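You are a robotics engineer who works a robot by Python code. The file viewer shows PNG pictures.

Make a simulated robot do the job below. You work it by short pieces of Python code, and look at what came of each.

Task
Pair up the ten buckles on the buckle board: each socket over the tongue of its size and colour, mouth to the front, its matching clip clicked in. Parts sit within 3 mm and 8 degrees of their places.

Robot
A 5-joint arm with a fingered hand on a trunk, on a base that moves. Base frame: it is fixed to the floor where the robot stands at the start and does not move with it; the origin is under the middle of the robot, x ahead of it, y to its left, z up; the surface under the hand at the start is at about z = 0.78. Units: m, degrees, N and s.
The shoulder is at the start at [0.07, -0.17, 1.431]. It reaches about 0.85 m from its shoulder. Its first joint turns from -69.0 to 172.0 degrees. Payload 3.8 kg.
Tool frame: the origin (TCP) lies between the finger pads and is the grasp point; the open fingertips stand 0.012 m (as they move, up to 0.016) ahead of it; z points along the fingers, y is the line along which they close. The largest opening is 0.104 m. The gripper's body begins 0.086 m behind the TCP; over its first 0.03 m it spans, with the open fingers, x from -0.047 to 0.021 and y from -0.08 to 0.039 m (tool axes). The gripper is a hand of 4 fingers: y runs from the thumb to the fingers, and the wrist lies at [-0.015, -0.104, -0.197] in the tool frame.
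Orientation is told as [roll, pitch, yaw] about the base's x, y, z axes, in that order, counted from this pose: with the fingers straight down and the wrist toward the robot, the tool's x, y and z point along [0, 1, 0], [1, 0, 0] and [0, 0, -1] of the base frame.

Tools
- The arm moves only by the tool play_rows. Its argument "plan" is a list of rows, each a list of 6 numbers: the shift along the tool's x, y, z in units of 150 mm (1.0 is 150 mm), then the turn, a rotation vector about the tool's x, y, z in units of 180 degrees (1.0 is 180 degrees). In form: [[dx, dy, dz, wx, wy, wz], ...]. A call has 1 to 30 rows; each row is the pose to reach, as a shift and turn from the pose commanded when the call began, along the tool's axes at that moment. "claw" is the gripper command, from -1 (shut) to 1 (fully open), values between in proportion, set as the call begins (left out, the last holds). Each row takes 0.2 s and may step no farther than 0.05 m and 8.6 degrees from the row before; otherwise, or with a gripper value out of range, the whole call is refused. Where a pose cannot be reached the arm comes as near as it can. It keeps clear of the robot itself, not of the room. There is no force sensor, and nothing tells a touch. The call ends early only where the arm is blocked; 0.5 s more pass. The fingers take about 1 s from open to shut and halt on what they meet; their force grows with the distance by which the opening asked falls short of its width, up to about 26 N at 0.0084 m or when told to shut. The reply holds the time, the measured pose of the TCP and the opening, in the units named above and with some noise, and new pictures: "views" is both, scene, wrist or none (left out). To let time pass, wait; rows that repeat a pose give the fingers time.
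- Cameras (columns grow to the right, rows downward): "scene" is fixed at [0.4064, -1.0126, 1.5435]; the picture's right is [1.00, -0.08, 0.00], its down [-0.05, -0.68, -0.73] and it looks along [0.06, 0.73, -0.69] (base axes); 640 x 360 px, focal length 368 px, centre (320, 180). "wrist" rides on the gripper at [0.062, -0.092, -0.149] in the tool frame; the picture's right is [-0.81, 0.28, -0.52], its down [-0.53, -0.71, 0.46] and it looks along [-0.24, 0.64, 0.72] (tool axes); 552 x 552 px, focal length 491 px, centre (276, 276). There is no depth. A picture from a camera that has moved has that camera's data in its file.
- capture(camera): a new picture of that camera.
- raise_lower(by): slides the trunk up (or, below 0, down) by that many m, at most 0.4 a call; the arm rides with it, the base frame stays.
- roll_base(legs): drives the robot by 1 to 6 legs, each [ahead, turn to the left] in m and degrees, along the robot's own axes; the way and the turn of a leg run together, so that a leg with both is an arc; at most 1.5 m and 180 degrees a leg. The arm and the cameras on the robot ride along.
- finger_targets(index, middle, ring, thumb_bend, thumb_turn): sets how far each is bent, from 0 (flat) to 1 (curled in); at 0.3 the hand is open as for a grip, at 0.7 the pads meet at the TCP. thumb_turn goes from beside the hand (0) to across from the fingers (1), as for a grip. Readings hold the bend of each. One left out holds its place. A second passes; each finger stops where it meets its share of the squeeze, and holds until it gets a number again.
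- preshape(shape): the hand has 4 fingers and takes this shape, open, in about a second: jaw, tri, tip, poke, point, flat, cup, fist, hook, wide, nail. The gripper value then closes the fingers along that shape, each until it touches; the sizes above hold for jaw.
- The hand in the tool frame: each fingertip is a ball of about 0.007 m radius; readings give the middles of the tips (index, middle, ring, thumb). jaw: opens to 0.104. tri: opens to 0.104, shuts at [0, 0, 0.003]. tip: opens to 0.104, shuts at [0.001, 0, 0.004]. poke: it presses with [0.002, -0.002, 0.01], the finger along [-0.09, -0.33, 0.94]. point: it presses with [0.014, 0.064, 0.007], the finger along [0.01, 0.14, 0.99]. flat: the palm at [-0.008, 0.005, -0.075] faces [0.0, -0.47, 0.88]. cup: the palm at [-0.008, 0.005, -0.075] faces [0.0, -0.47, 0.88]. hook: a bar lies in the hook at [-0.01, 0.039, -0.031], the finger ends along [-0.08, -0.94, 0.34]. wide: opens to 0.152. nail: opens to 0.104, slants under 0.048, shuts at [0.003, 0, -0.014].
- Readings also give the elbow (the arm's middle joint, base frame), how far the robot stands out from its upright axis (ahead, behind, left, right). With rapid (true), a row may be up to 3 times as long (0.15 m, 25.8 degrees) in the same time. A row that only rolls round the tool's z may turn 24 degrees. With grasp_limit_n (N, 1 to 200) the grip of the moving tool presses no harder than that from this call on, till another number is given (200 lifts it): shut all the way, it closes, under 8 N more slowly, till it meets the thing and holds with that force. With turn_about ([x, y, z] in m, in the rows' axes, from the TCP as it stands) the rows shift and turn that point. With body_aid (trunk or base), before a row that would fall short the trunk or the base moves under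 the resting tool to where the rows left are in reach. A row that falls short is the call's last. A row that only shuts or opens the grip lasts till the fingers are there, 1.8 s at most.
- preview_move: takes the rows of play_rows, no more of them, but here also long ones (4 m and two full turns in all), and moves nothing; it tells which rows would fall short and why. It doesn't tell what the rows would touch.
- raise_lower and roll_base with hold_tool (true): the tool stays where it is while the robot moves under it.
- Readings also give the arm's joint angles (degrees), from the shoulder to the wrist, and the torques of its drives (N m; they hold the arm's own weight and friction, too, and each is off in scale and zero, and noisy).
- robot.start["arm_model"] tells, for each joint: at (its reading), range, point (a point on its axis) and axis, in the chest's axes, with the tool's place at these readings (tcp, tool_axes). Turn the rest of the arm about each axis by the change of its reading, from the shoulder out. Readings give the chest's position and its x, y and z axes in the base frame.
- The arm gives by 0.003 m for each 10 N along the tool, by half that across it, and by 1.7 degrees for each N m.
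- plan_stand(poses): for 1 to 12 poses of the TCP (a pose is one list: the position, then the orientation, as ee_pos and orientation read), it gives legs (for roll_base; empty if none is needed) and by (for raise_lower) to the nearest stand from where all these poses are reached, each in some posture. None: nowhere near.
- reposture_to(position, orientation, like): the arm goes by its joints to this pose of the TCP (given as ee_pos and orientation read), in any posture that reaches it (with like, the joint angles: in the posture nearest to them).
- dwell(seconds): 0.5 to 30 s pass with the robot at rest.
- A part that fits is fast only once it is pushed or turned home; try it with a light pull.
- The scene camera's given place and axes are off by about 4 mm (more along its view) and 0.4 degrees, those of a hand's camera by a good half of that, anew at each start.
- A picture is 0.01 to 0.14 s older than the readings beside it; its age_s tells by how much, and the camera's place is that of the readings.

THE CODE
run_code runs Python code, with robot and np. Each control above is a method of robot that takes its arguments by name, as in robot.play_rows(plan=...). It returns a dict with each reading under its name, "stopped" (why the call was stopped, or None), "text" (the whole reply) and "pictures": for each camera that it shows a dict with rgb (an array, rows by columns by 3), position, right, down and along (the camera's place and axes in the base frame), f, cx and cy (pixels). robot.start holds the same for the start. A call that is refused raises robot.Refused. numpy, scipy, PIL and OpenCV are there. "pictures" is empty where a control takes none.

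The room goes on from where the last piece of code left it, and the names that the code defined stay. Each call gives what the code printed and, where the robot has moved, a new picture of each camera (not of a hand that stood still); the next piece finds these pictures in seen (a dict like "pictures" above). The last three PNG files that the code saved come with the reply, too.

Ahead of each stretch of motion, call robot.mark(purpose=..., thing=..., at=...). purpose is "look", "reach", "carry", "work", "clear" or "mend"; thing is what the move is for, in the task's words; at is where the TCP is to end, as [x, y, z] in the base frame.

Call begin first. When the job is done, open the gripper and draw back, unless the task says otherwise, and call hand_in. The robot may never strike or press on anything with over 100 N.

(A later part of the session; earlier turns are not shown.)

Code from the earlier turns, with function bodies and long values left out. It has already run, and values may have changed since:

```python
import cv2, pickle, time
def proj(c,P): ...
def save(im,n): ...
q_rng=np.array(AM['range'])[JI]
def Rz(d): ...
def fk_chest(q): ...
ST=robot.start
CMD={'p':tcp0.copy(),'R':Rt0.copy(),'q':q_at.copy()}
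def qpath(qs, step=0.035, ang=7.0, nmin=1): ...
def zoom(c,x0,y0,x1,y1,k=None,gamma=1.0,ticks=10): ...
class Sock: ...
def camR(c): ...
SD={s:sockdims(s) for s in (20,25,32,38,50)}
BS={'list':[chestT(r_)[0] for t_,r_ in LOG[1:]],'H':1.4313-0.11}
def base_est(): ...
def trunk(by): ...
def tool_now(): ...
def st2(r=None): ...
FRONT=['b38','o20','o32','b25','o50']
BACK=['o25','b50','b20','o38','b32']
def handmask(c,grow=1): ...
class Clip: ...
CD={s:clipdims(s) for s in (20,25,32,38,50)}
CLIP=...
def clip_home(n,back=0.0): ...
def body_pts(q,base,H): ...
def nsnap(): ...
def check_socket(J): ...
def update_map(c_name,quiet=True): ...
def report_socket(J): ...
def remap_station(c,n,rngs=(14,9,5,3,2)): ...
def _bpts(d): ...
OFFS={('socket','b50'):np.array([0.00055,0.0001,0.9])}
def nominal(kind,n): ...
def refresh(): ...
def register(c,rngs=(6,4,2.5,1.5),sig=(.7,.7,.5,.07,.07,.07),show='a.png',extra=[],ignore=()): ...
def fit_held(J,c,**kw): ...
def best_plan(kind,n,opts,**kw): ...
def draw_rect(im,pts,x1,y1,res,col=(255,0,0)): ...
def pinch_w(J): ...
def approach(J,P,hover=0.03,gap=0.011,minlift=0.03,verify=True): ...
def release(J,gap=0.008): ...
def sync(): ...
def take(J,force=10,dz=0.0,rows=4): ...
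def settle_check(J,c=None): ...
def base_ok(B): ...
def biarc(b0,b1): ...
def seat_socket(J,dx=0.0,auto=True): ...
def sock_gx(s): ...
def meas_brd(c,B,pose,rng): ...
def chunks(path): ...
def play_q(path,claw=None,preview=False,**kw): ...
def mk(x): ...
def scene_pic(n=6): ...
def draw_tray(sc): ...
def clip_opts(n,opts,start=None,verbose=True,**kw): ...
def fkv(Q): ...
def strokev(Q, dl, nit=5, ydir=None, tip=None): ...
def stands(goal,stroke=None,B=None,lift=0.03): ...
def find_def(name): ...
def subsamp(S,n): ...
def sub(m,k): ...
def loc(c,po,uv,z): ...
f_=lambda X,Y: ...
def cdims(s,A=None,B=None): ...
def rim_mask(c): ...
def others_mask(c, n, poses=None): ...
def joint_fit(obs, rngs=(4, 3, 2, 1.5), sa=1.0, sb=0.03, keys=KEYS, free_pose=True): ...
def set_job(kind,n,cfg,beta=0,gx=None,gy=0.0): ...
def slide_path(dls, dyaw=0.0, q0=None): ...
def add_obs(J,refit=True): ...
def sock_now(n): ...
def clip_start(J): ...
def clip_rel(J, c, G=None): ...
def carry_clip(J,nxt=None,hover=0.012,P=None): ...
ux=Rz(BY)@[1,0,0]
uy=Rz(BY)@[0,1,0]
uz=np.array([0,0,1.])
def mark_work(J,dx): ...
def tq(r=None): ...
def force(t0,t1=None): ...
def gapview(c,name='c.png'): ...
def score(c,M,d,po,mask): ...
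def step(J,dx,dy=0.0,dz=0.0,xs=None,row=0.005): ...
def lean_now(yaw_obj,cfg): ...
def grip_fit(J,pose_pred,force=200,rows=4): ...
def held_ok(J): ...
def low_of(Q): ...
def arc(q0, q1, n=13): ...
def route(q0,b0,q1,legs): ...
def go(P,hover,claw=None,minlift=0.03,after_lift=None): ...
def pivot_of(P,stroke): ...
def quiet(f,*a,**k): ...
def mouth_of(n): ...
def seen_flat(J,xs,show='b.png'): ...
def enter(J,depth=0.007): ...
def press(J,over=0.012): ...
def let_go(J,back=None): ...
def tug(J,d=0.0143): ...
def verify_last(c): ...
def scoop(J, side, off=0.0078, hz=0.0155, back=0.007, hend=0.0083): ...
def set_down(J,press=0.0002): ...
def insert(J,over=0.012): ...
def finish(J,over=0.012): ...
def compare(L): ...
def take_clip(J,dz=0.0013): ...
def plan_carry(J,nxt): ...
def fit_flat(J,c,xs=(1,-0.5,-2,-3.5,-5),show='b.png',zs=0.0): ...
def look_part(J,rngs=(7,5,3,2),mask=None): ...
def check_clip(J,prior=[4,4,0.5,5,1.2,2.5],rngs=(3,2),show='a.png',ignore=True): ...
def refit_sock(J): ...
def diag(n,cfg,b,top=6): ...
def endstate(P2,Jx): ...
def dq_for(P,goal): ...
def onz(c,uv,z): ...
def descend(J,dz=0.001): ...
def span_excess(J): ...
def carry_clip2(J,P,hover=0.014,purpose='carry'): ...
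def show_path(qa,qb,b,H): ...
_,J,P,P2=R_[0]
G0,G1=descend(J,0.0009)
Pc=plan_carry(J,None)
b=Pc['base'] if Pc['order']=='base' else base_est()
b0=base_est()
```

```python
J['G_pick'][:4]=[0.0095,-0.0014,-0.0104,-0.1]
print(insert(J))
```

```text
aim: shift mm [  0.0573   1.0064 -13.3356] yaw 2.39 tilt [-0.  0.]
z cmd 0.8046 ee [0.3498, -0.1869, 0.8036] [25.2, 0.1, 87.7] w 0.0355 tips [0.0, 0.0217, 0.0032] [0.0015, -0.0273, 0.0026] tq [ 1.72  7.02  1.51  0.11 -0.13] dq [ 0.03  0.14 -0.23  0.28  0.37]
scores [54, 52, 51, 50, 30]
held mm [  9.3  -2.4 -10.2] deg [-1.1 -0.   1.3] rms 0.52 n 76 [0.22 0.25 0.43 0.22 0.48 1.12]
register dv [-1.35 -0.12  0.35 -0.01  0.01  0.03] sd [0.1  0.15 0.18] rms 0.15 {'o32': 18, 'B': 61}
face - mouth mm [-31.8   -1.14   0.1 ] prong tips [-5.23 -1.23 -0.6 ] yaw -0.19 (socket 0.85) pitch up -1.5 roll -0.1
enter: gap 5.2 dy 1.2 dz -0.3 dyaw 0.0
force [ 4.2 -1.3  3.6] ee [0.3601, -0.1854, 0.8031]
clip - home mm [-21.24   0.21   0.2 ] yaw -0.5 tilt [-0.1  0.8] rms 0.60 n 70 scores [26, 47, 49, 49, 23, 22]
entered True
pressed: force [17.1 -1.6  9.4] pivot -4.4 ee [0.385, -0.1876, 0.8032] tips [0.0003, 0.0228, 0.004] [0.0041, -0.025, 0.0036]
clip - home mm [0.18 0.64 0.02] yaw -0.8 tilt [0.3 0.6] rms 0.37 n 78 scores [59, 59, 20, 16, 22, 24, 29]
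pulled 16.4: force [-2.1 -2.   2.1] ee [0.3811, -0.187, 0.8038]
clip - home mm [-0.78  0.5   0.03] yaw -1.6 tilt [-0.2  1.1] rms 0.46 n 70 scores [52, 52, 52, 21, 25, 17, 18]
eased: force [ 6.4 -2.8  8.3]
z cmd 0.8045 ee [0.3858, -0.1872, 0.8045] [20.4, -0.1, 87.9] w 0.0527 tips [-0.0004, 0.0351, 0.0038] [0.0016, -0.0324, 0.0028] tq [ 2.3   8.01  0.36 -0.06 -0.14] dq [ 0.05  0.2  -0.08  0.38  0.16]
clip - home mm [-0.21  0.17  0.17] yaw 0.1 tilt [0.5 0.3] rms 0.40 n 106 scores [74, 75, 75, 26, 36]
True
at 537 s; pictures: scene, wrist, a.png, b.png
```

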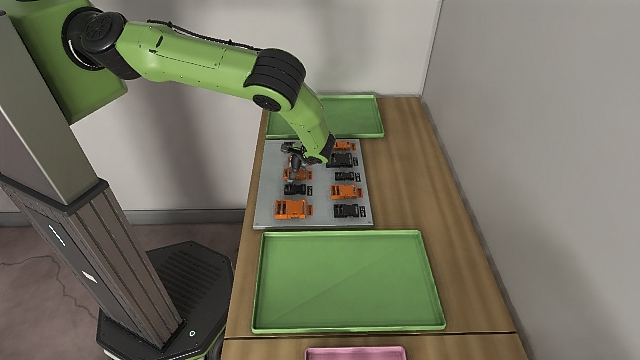

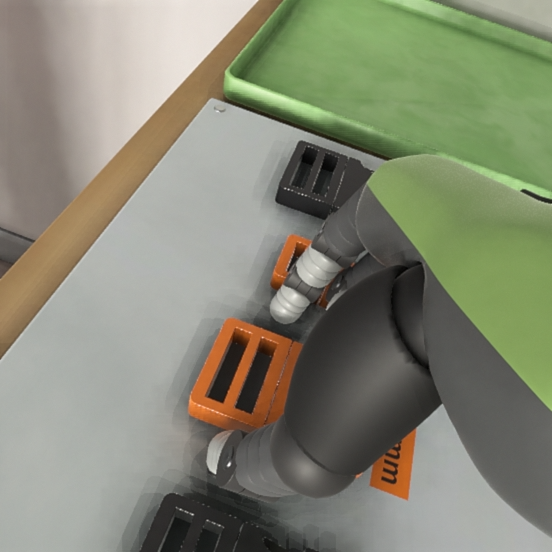

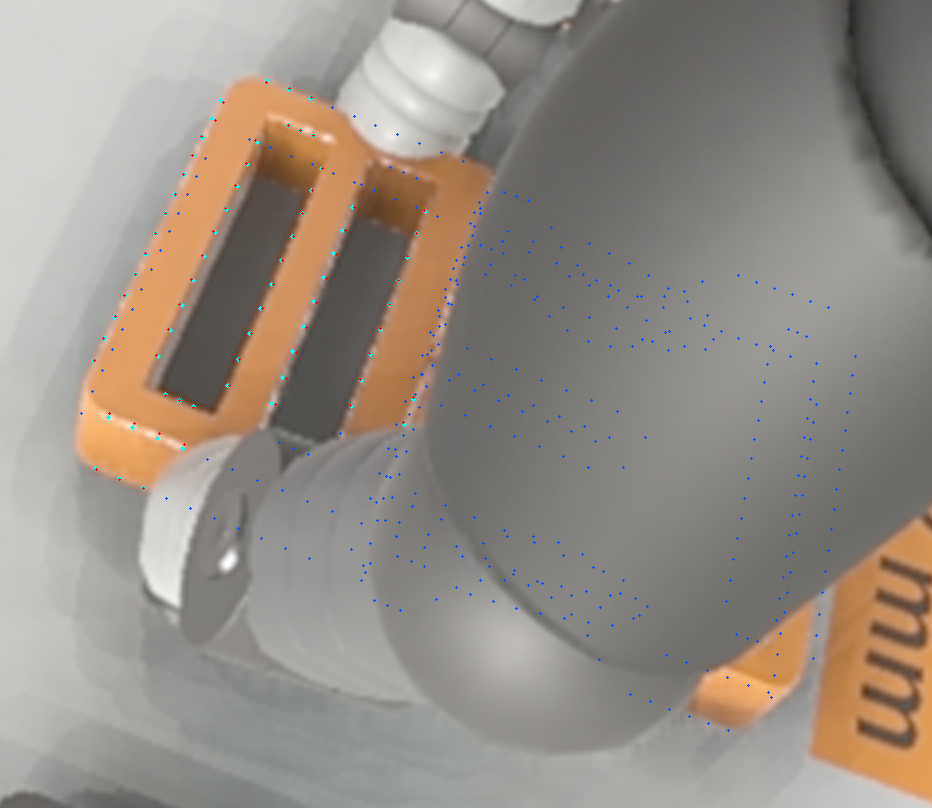

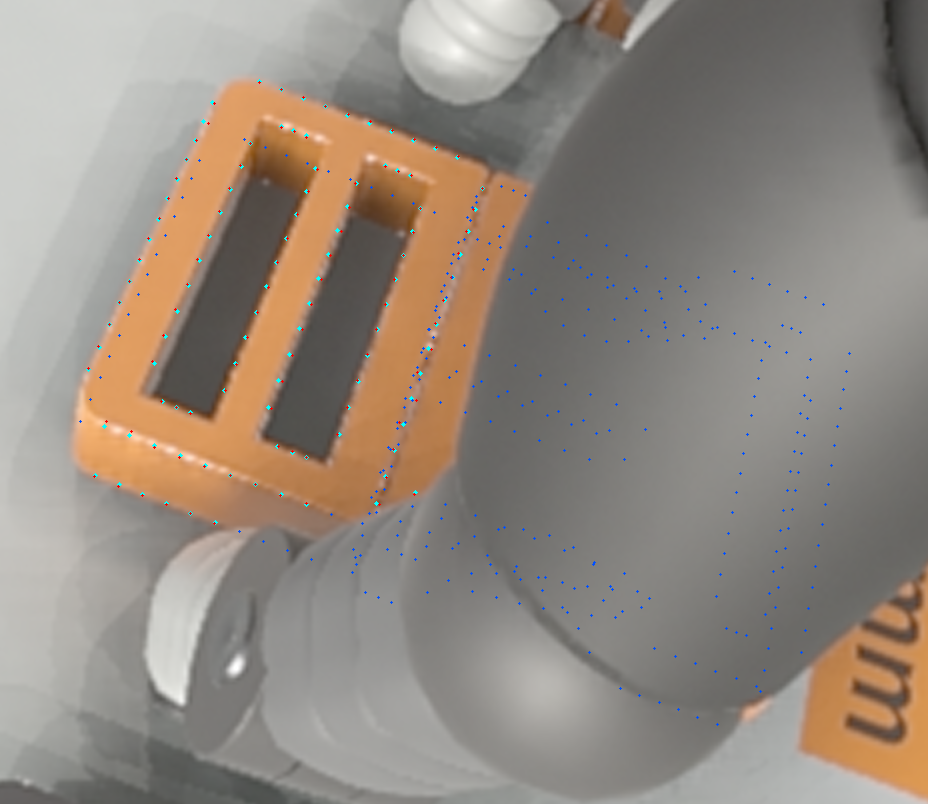

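```python
c=nsnap(); hm=handmask(c)
for up in (0.04,0.08,0.12,0.16,0.2,0.24):
    cc=dict(c); cc['position']=np.array(c['position'])+[0,0,up]; out=[]
    for n in FRONT+BACK:
        h=clip_home(n)[:3]; W=CD[int(n[1:])]['W']; v=0
        for P_ in (h+uy*W/2,h-uy*W/2,h+ux*0.015+uy*W/2,h+ux*0.015-uy*W/2):
            uv=proj(cc,P_+[0,0,0.008]).round().astype(int)
            v+= 0<=uv[0]<552 and 0<=uv[1]<552 and not hm[uv[1],uv[0]]
        out.append('%s:%d'%(n,v))
    print(up,out)
print(BS['H'],ST['trunk travel left (down, up)'])
```

```text
0.04 ['b38:1', 'o20:0', 'o32:1', 'b25:1', 'o50:0', 'o25:0', 'b50:0', 'b20:0', 'o38:0', 'b32:0']
0.08 ['b38:0', 'o20:2', 'o32:3', 'b25:0', 'o50:0', 'o25:0', 'b50:0', 'b20:0', 'o38:0', 'b32:0']
0.12 ['b38:1', 'o20:2', 'o32:2', 'b25:0', 'o50:0', 'o25:0', 'b50:2', 'b20:0', 'o38:0', 'b32:0']
0.16 ['b38:2', 'o20:1', 'o32:2', 'b25:0', 'o50:0', 'o25:0', 'b50:4', 'b20:0', 'o38:0', 'b32:0']
0.2 ['b38:4', 'o20:1', 'o32:3', 'b25:0', 'o50:0', 'o25:2', 'b50:4', 'b20:0', 'o38:0', 'b32:0']
0.24 ['b38:4', 'o20:0', 'o32:2', 'b25:0', 'o50:0', 'o25:3', 'b50:3', 'b20:0', 'o38:0', 'b32:0']
1.2409195778009843 [-0.691, 0.249]
at 537 s; pictures: none, as the robot has not moved
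```

```python
p=tool_now()[0]; robot.mark(purpose='clear',thing=J['name'],at=[float(p[0]),float(p[1]),float(p[2]+0.08)])
trunk(0.08); st2()
c=nsnap(); verify_last(c)
```

```text
z cmd 0.8845 ee [0.3853, -0.1884, 0.8825] [20.4, -0.1, 87.9] w 0.0476 tips [0.0011, 0.0311, 0.0042] [0.0008, -0.0322, 0.0025] tq [4.19 8.58 0.7  0.66 0.08] dq [-0.05 -0.    0.02  0.18 -0.14]
CHECK orange 32 mm clip clip - home mm [-0.64 -0.35  0.11] yaw 0.1 tilt [-0.3  0.2] rms 0.47 n 91 scores [52, 51, 51, 36, 38]
at 538 s; pictures: scene, wrist, c.png
```

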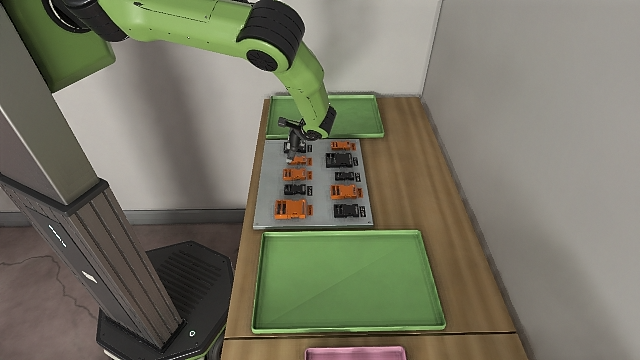

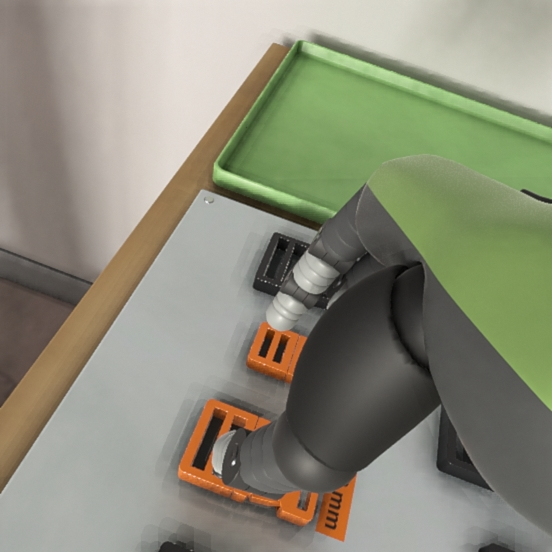

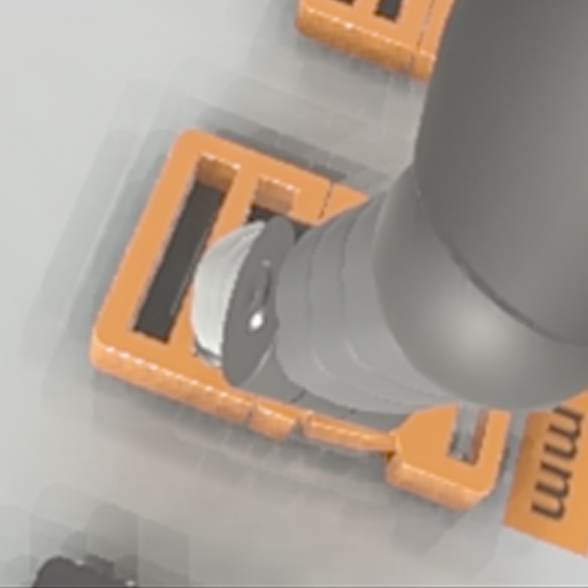

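```python
Q,db=slide_path([-ux*0.02+uz*0.035,-ux*0.045+uz*0.07,-ux*0.07+uz*0.11]); print(np.round(Q,1),db)
path=qpath(Q); b=base_est()
for q in path:
    P_,rad=body_pts(q,b,BS['H']); print(np.round(q),'low %.3f'%(P_[:,2]-rad).min(),'wall %.3f'%(P_@uy+rad).max())
pv=play_q(path,preview=True); print(pv['text'][:300])
```

```text
[[-58.9  96.2  88.7  44.8  91.6]
 [-57.8  95.9  87.7  55.9  99.9]
 [-55.6  94.2  88.   65.8 108.7]] [14.0797 26.5881 39.5579]
[-59.  95.  92.  33.  84.] low 0.865 wall -0.094
[-59.  96.  90.  40.  89.] low 0.878 wall -0.094
[-59.  96.  89.  47.  93.] low 0.892 wall -0.094
[-58.  96.  88.  53.  98.] low 0.907 wall -0.094
[-57.  95.  88.  58. 102.] low 0.924 wall -0.094
[-56.  95.  88.  63. 106.] low 0.942 wall -0.094
[-56.  94.  88.  66. 109.] low 0.951 wall -0.094
every row is in reach
fingertips at the last pose, as now bent (base frame): [[0.316, -0.153, 0.989], [0.362, -0.19, 1.008], [0.378, -0.194, 0.997], [0.314, -0.216, 0.989]]
at 538 s; pictures: scene, wrist
```

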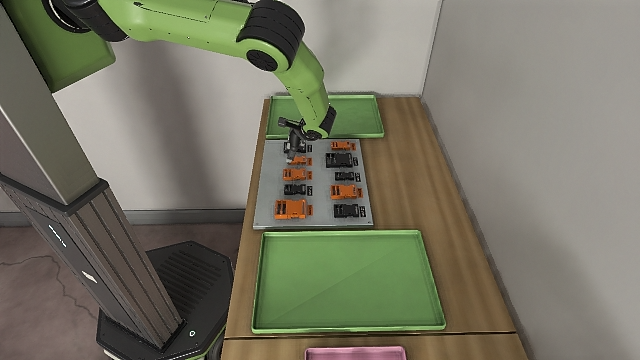

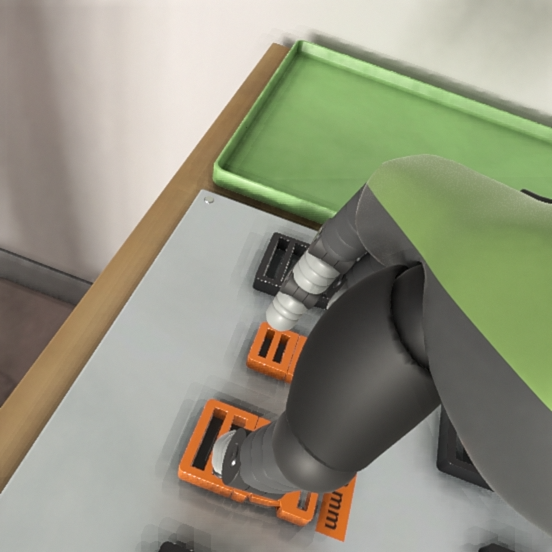

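```python
c=nsnap(); hm=handmask(c,6); pt,Rt=c['toolfit']; camoff=Rt.T@(np.array(c['position'])-pt); Rcam=camR(c)@Rt
b=base_est(); Rb=Rz(b[2]); q0=CMD['q'].copy()
PT={n:np.array([clip_home(n)[:3]+ux*dx+uy*sg*CD[int(n[1:])]['W']/2+[0,0,0.01] for dx in (0,0.015) for sg in (-1,1)]) for n in FRONT+BACK}
def vis(q,H):
    pc,Rc=fk_chest(q)[:2]; p=Rb@pc+[b[0],b[1],H]; R=Rb@Rc; pos=p+R@camoff; Rw=Rcam@R.T; out={}
    for n,P_ in PT.items():
        v=(P_-pos)@Rw.T; uv=np.round(276+491*v[:,:2]/v[:,2:]).astype(int); ok=(v[:,2]>0)&(uv>8).all(1)&(uv<544).all(1)
        ok[ok]=hm[uv[ok,1],uv[ok,0]]==0; out[n]=ok.sum()
    return out,p,R
rng_=np.random.default_rng(0); res=[]
for i in range(30000):
    q=q0+rng_.uniform(-1,1,5)*[25,25,30,35,45]
    if np.any(q<q_rng[:,0]+4) or np.any(q>q_rng[:,1]-4): continue
    v,p,R=vis(q,BS['H'])
    if not(0.93<p[2]<1.08) or R[2,2]>-0.7: continue
    sc_=sum((2 if n in ('o25','b50','b20') else 1)*(k>=4) for n,k in v.items())-np.abs(q-q0).max()/20-2*(p[2]-0.93)
    res.append((sc_,q,p,R,v))
res.sort(key=lambda t:-t[0])
for sc_,q,p,R,v in res[:6]: print(round(sc_,1),np.round(q-q0),np.round(p,2),np.round(R[:,2],2),[n for n in v if v[n]>=4])
```

```text
6.6 [  5.   7. -26.  18. -25.] [ 0.57 -0.21  0.95] [ 0.11  0.04 -0.99] ['b38', 'o20', 'o25', 'b50', 'b20']
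6.6 [ 10.  -2. -25.  20. -27.] [ 0.54 -0.21  0.94] [ 0.06  0.19 -0.98] ['b38', 'o20', 'o25', 'b50', 'b20']
6.4 [  5.   4. -23.   6. -33.] [ 0.58 -0.22  0.93] [ 0.29  0.02 -0.96] ['b38', 'o20', 'o25', 'b50', 'b20']
6.2 [  6.   4. -28.  17. -35.] [ 0.58 -0.22  0.95] [ 0.23  0.08 -0.97] ['b38', 'o20', 'o25', 'b50', 'b20']
6.1 [  2.  11. -22.   5. -37.] [ 0.59 -0.2   0.94] [ 0.35 -0.01 -0.94] ['b38', 'o20', 'o25', 'b50', 'b20']
6.1 [ 10.  -2. -22.  18. -38.] [ 0.54 -0.2   0.94] [ 0.16  0.22 -0.96] ['b38', 'o20', 'o25', 'b50', 'b20']
at 538 s; pictures: none, as the robot has not moved
```

```python
p=tool_now()[0]; robot.mark(purpose='clear',thing='buckle board',at=[float(p[0]),float(p[1]),float(p[2]+0.14)])
trunk(0.14); st2()
s=scene_pic(16)
save(zoom(s,245,125,385,232,k=9,gamma=0.75,ticks=0)[0],'a.png')
c=nsnap(); quiet(register,c,show=None)
save(zoom(c,0,0,552,552,k=2,gamma=0.6,ticks=0)[0],'b.png')
print({k:np.round([v[0]*1e3,v[1]*1e3,v[2]],1).tolist() for k,v in OFFS.items()})
```

```text
z cmd 1.0245 ee [0.3862, -0.1885, 1.0225] [20.4, -0.1, 87.9] w 0.0476 tips [0.0011, 0.0311, 0.0042] [0.0008, -0.0322, 0.0025] tq [4.25 8.69 0.54 0.68 0.06] dq [-0.05 -0.1  -0.08  0.28 -0.14]
{('socket', 'b50'): [0.6, 0.1, 0.9], ('socket', 'o25'): [0.4, -0.3, 0.1], ('socket', 'b38'): [-0.0, 0.2, -0.1], ('socket', 'b25'): [0.9, -0.1, 0.9], ('socket', 'o20'): [0.4, -0.3, -1.1], ('socket', 'o38'): [-0.3, -0.2, 0.0], ('socket', 'b20'): [0.3, 0.1, 1.1], ('socket', 'o50'): [-0.3, -0.5, 0.2], ('clip', 'b20'): [0.3, -0.3, 0.0], ('clip', 'o50'): [0.4, -0.4, 0.1], ('clip', 'b38'): [-0.0, -1.3, 0.9], ('clip', 'b50'): [0.3, 0.3, 0.2], ('clip', 'o38'): [0.3, -0.4, 0.3], ('clip', 'o25'): [-0.0, -0.5, 1.4], ('socket', 'b32'): [-0.4, -0.4, -0.0], ('clip', 'b32'): [-0.2, 0.0, 2.1], ('socket', 'o32'): [-0.0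, -0.4, 0.8], ('clip', 'o20'): [-0.1, 0.5, 0.1], ('clip', 'b25'): [0.0, 0.7, -0.3], ('clip', 'o32'): [-0.6, -0.3, 0.1]}
at 540 s; pictures: scene, wrist, a.png, b.png
```

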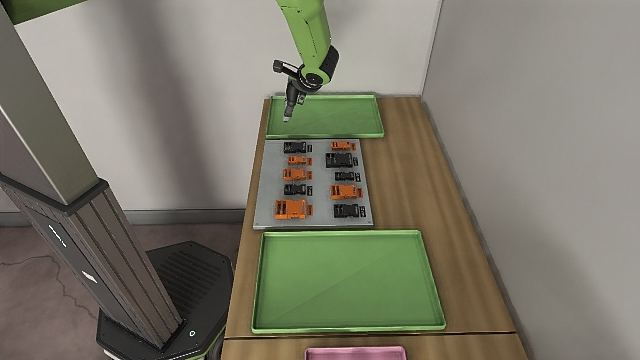

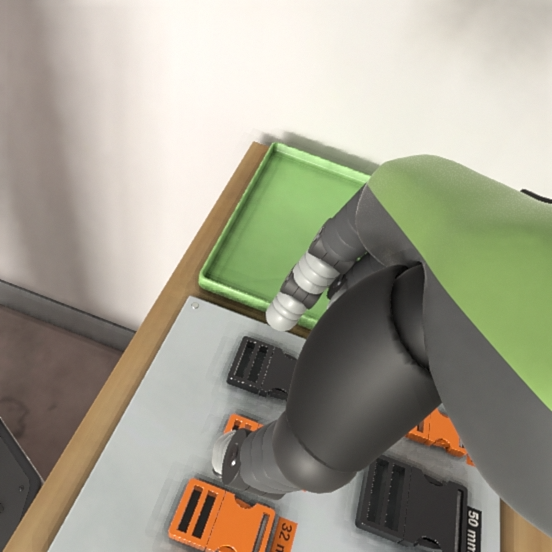

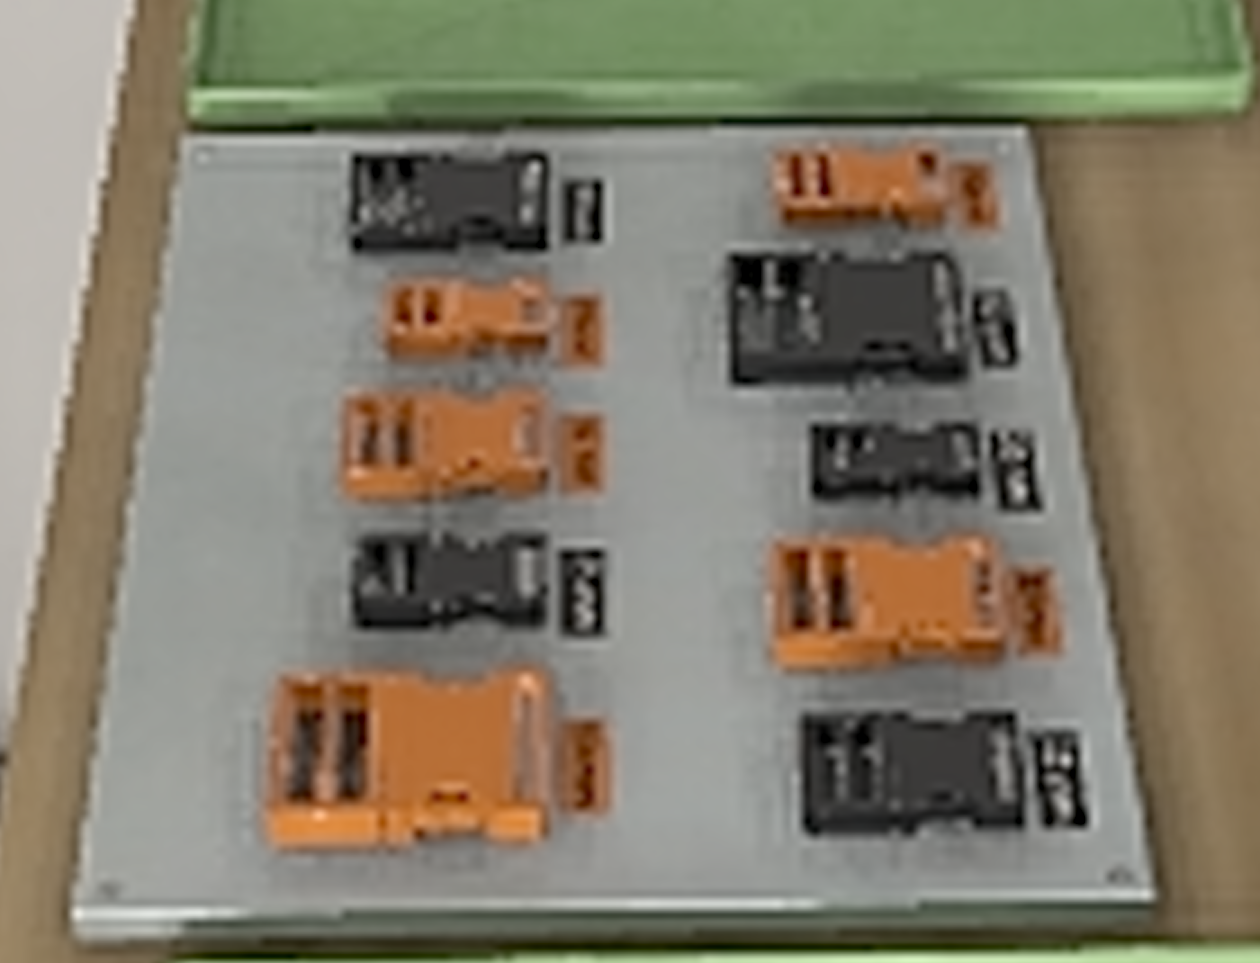

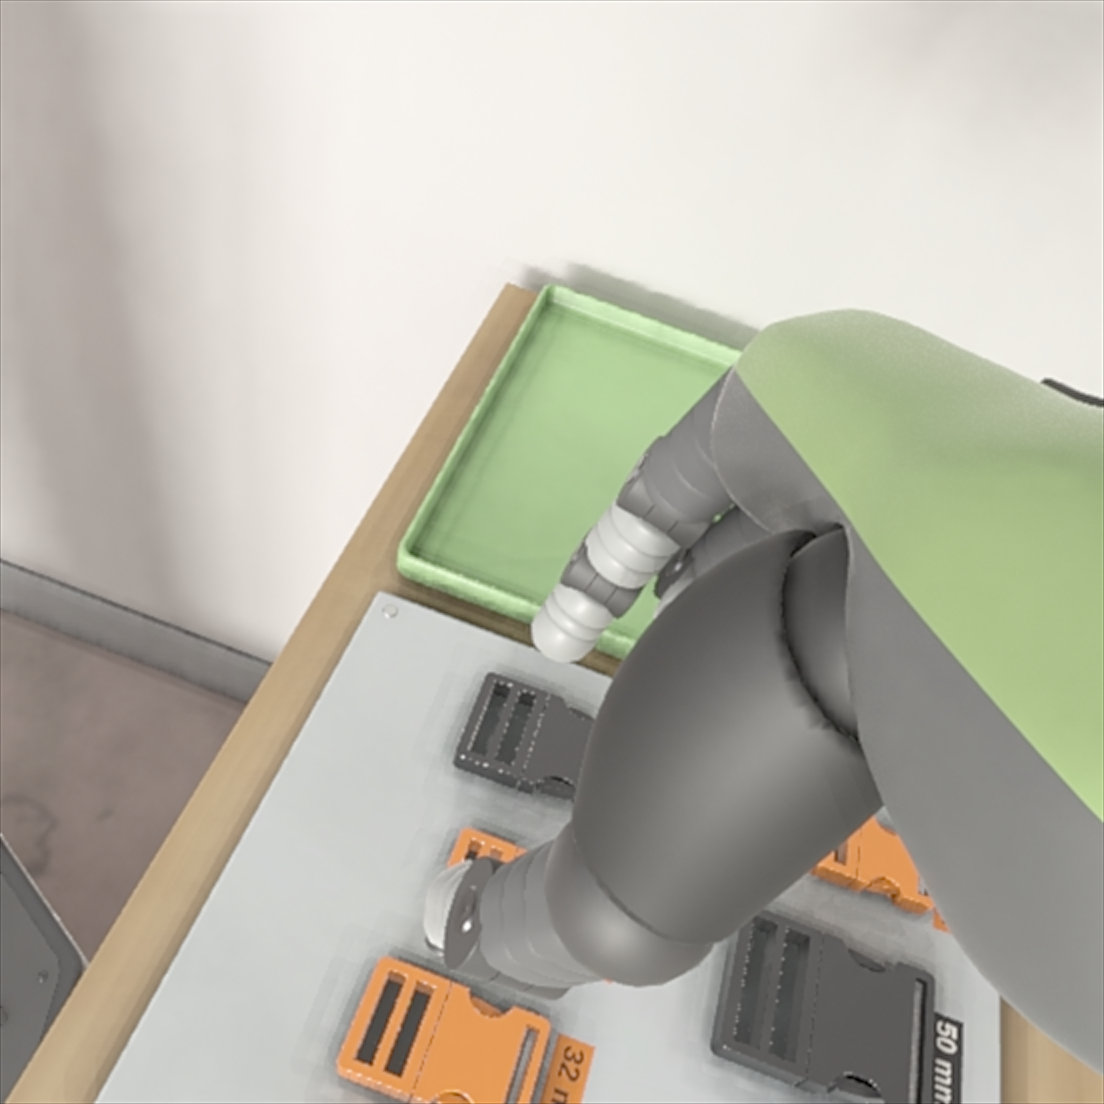

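```python
z0=np.zeros(s['rgb'].shape[:2],np.uint8); items=[]
for n in FRONT+BACK:
    sz=int(n[1:]); pc_=nominal('clip',n); ps_=nominal('socket',n)
    items+=[(Clip,CD[sz],pc_,None),(Sock,SD[sz],ps_,None)]
    # brightness profile along the buckle's axis: where its two ends lie
    h=pc_[:3]; H_=CD[sz]['H']; xs=np.arange(-0.05,0.07,0.00025); prof=[]
    for dy in np.linspace(-0.25,0.25,5)*CD[sz]['W']:
        uv=proj(s,h+xs[:,None]*ux+uy*dy+uz*H_*0.8).astype(np.float32)
        prof.append(cv2.remap(s['rgb'].astype(np.float32),uv[None,:,0]-0.5,uv[None,:,1]-0.5,cv2.INTER_CUBIC)[0,:,2])
    pr=np.mean(prof,0); g=np.gradient(pr); x0=-CD[sz]['Lb']; w=np.abs(xs-x0)<0.005
    i=np.argmin(np.where(w,g,1e9)); print(n,'clip rear end - nominal: %.1f mm'%((xs[i]-x0)*1e3))
save(zoom(c,160,465,310,552,k=8,gamma=0.7,ticks=0)[0],'a.png')
```

```text
b38 clip rear end - nominal: -2.1 mm
o20 clip rear end - nominal: 0.9 mm
o32 clip rear end - nominal: -3.4 mm
b25 clip rear end - nominal: -2.6 mm
o50 clip rear end - nominal: -1.9 mm
o25 clip rear end - nominal: 0.4 mm
b50 clip rear end - nominal: -3.4 mm
b20 clip rear end - nominal: -3.3 mm
o38 clip rear end - nominal: -4.1 mm
b32 clip rear end - nominal: -3.4 mm
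at 540 s; pictures: a.png
```

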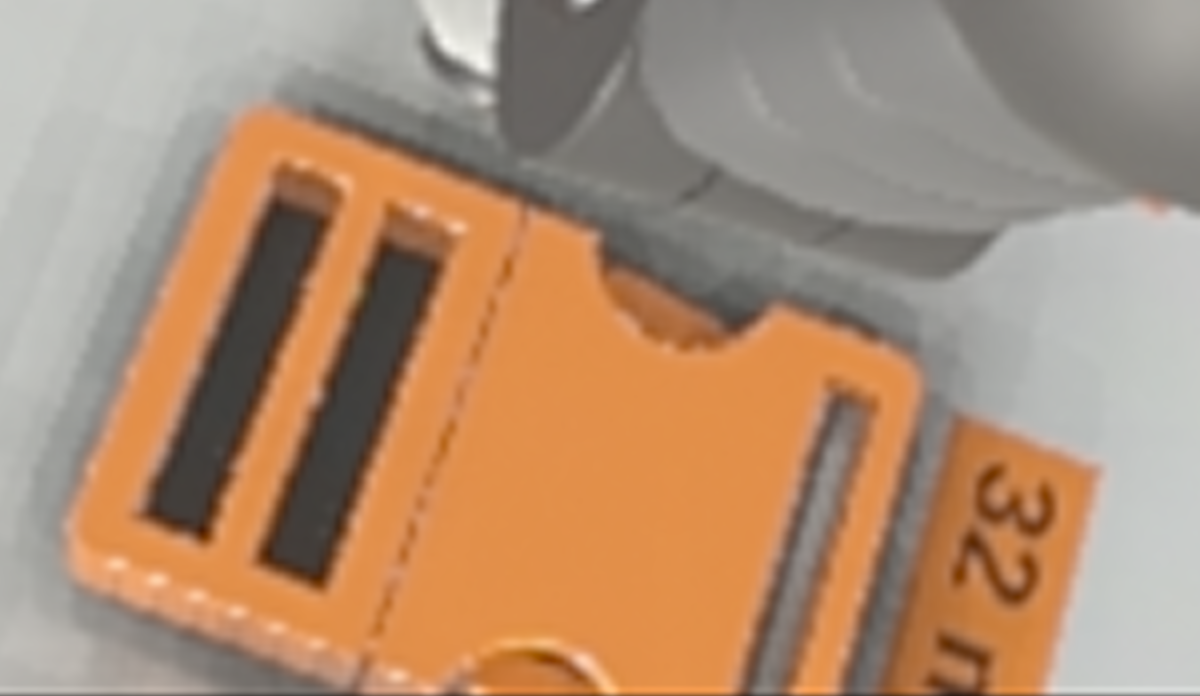

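Request:
hand_in()

```text
Handed in.
```

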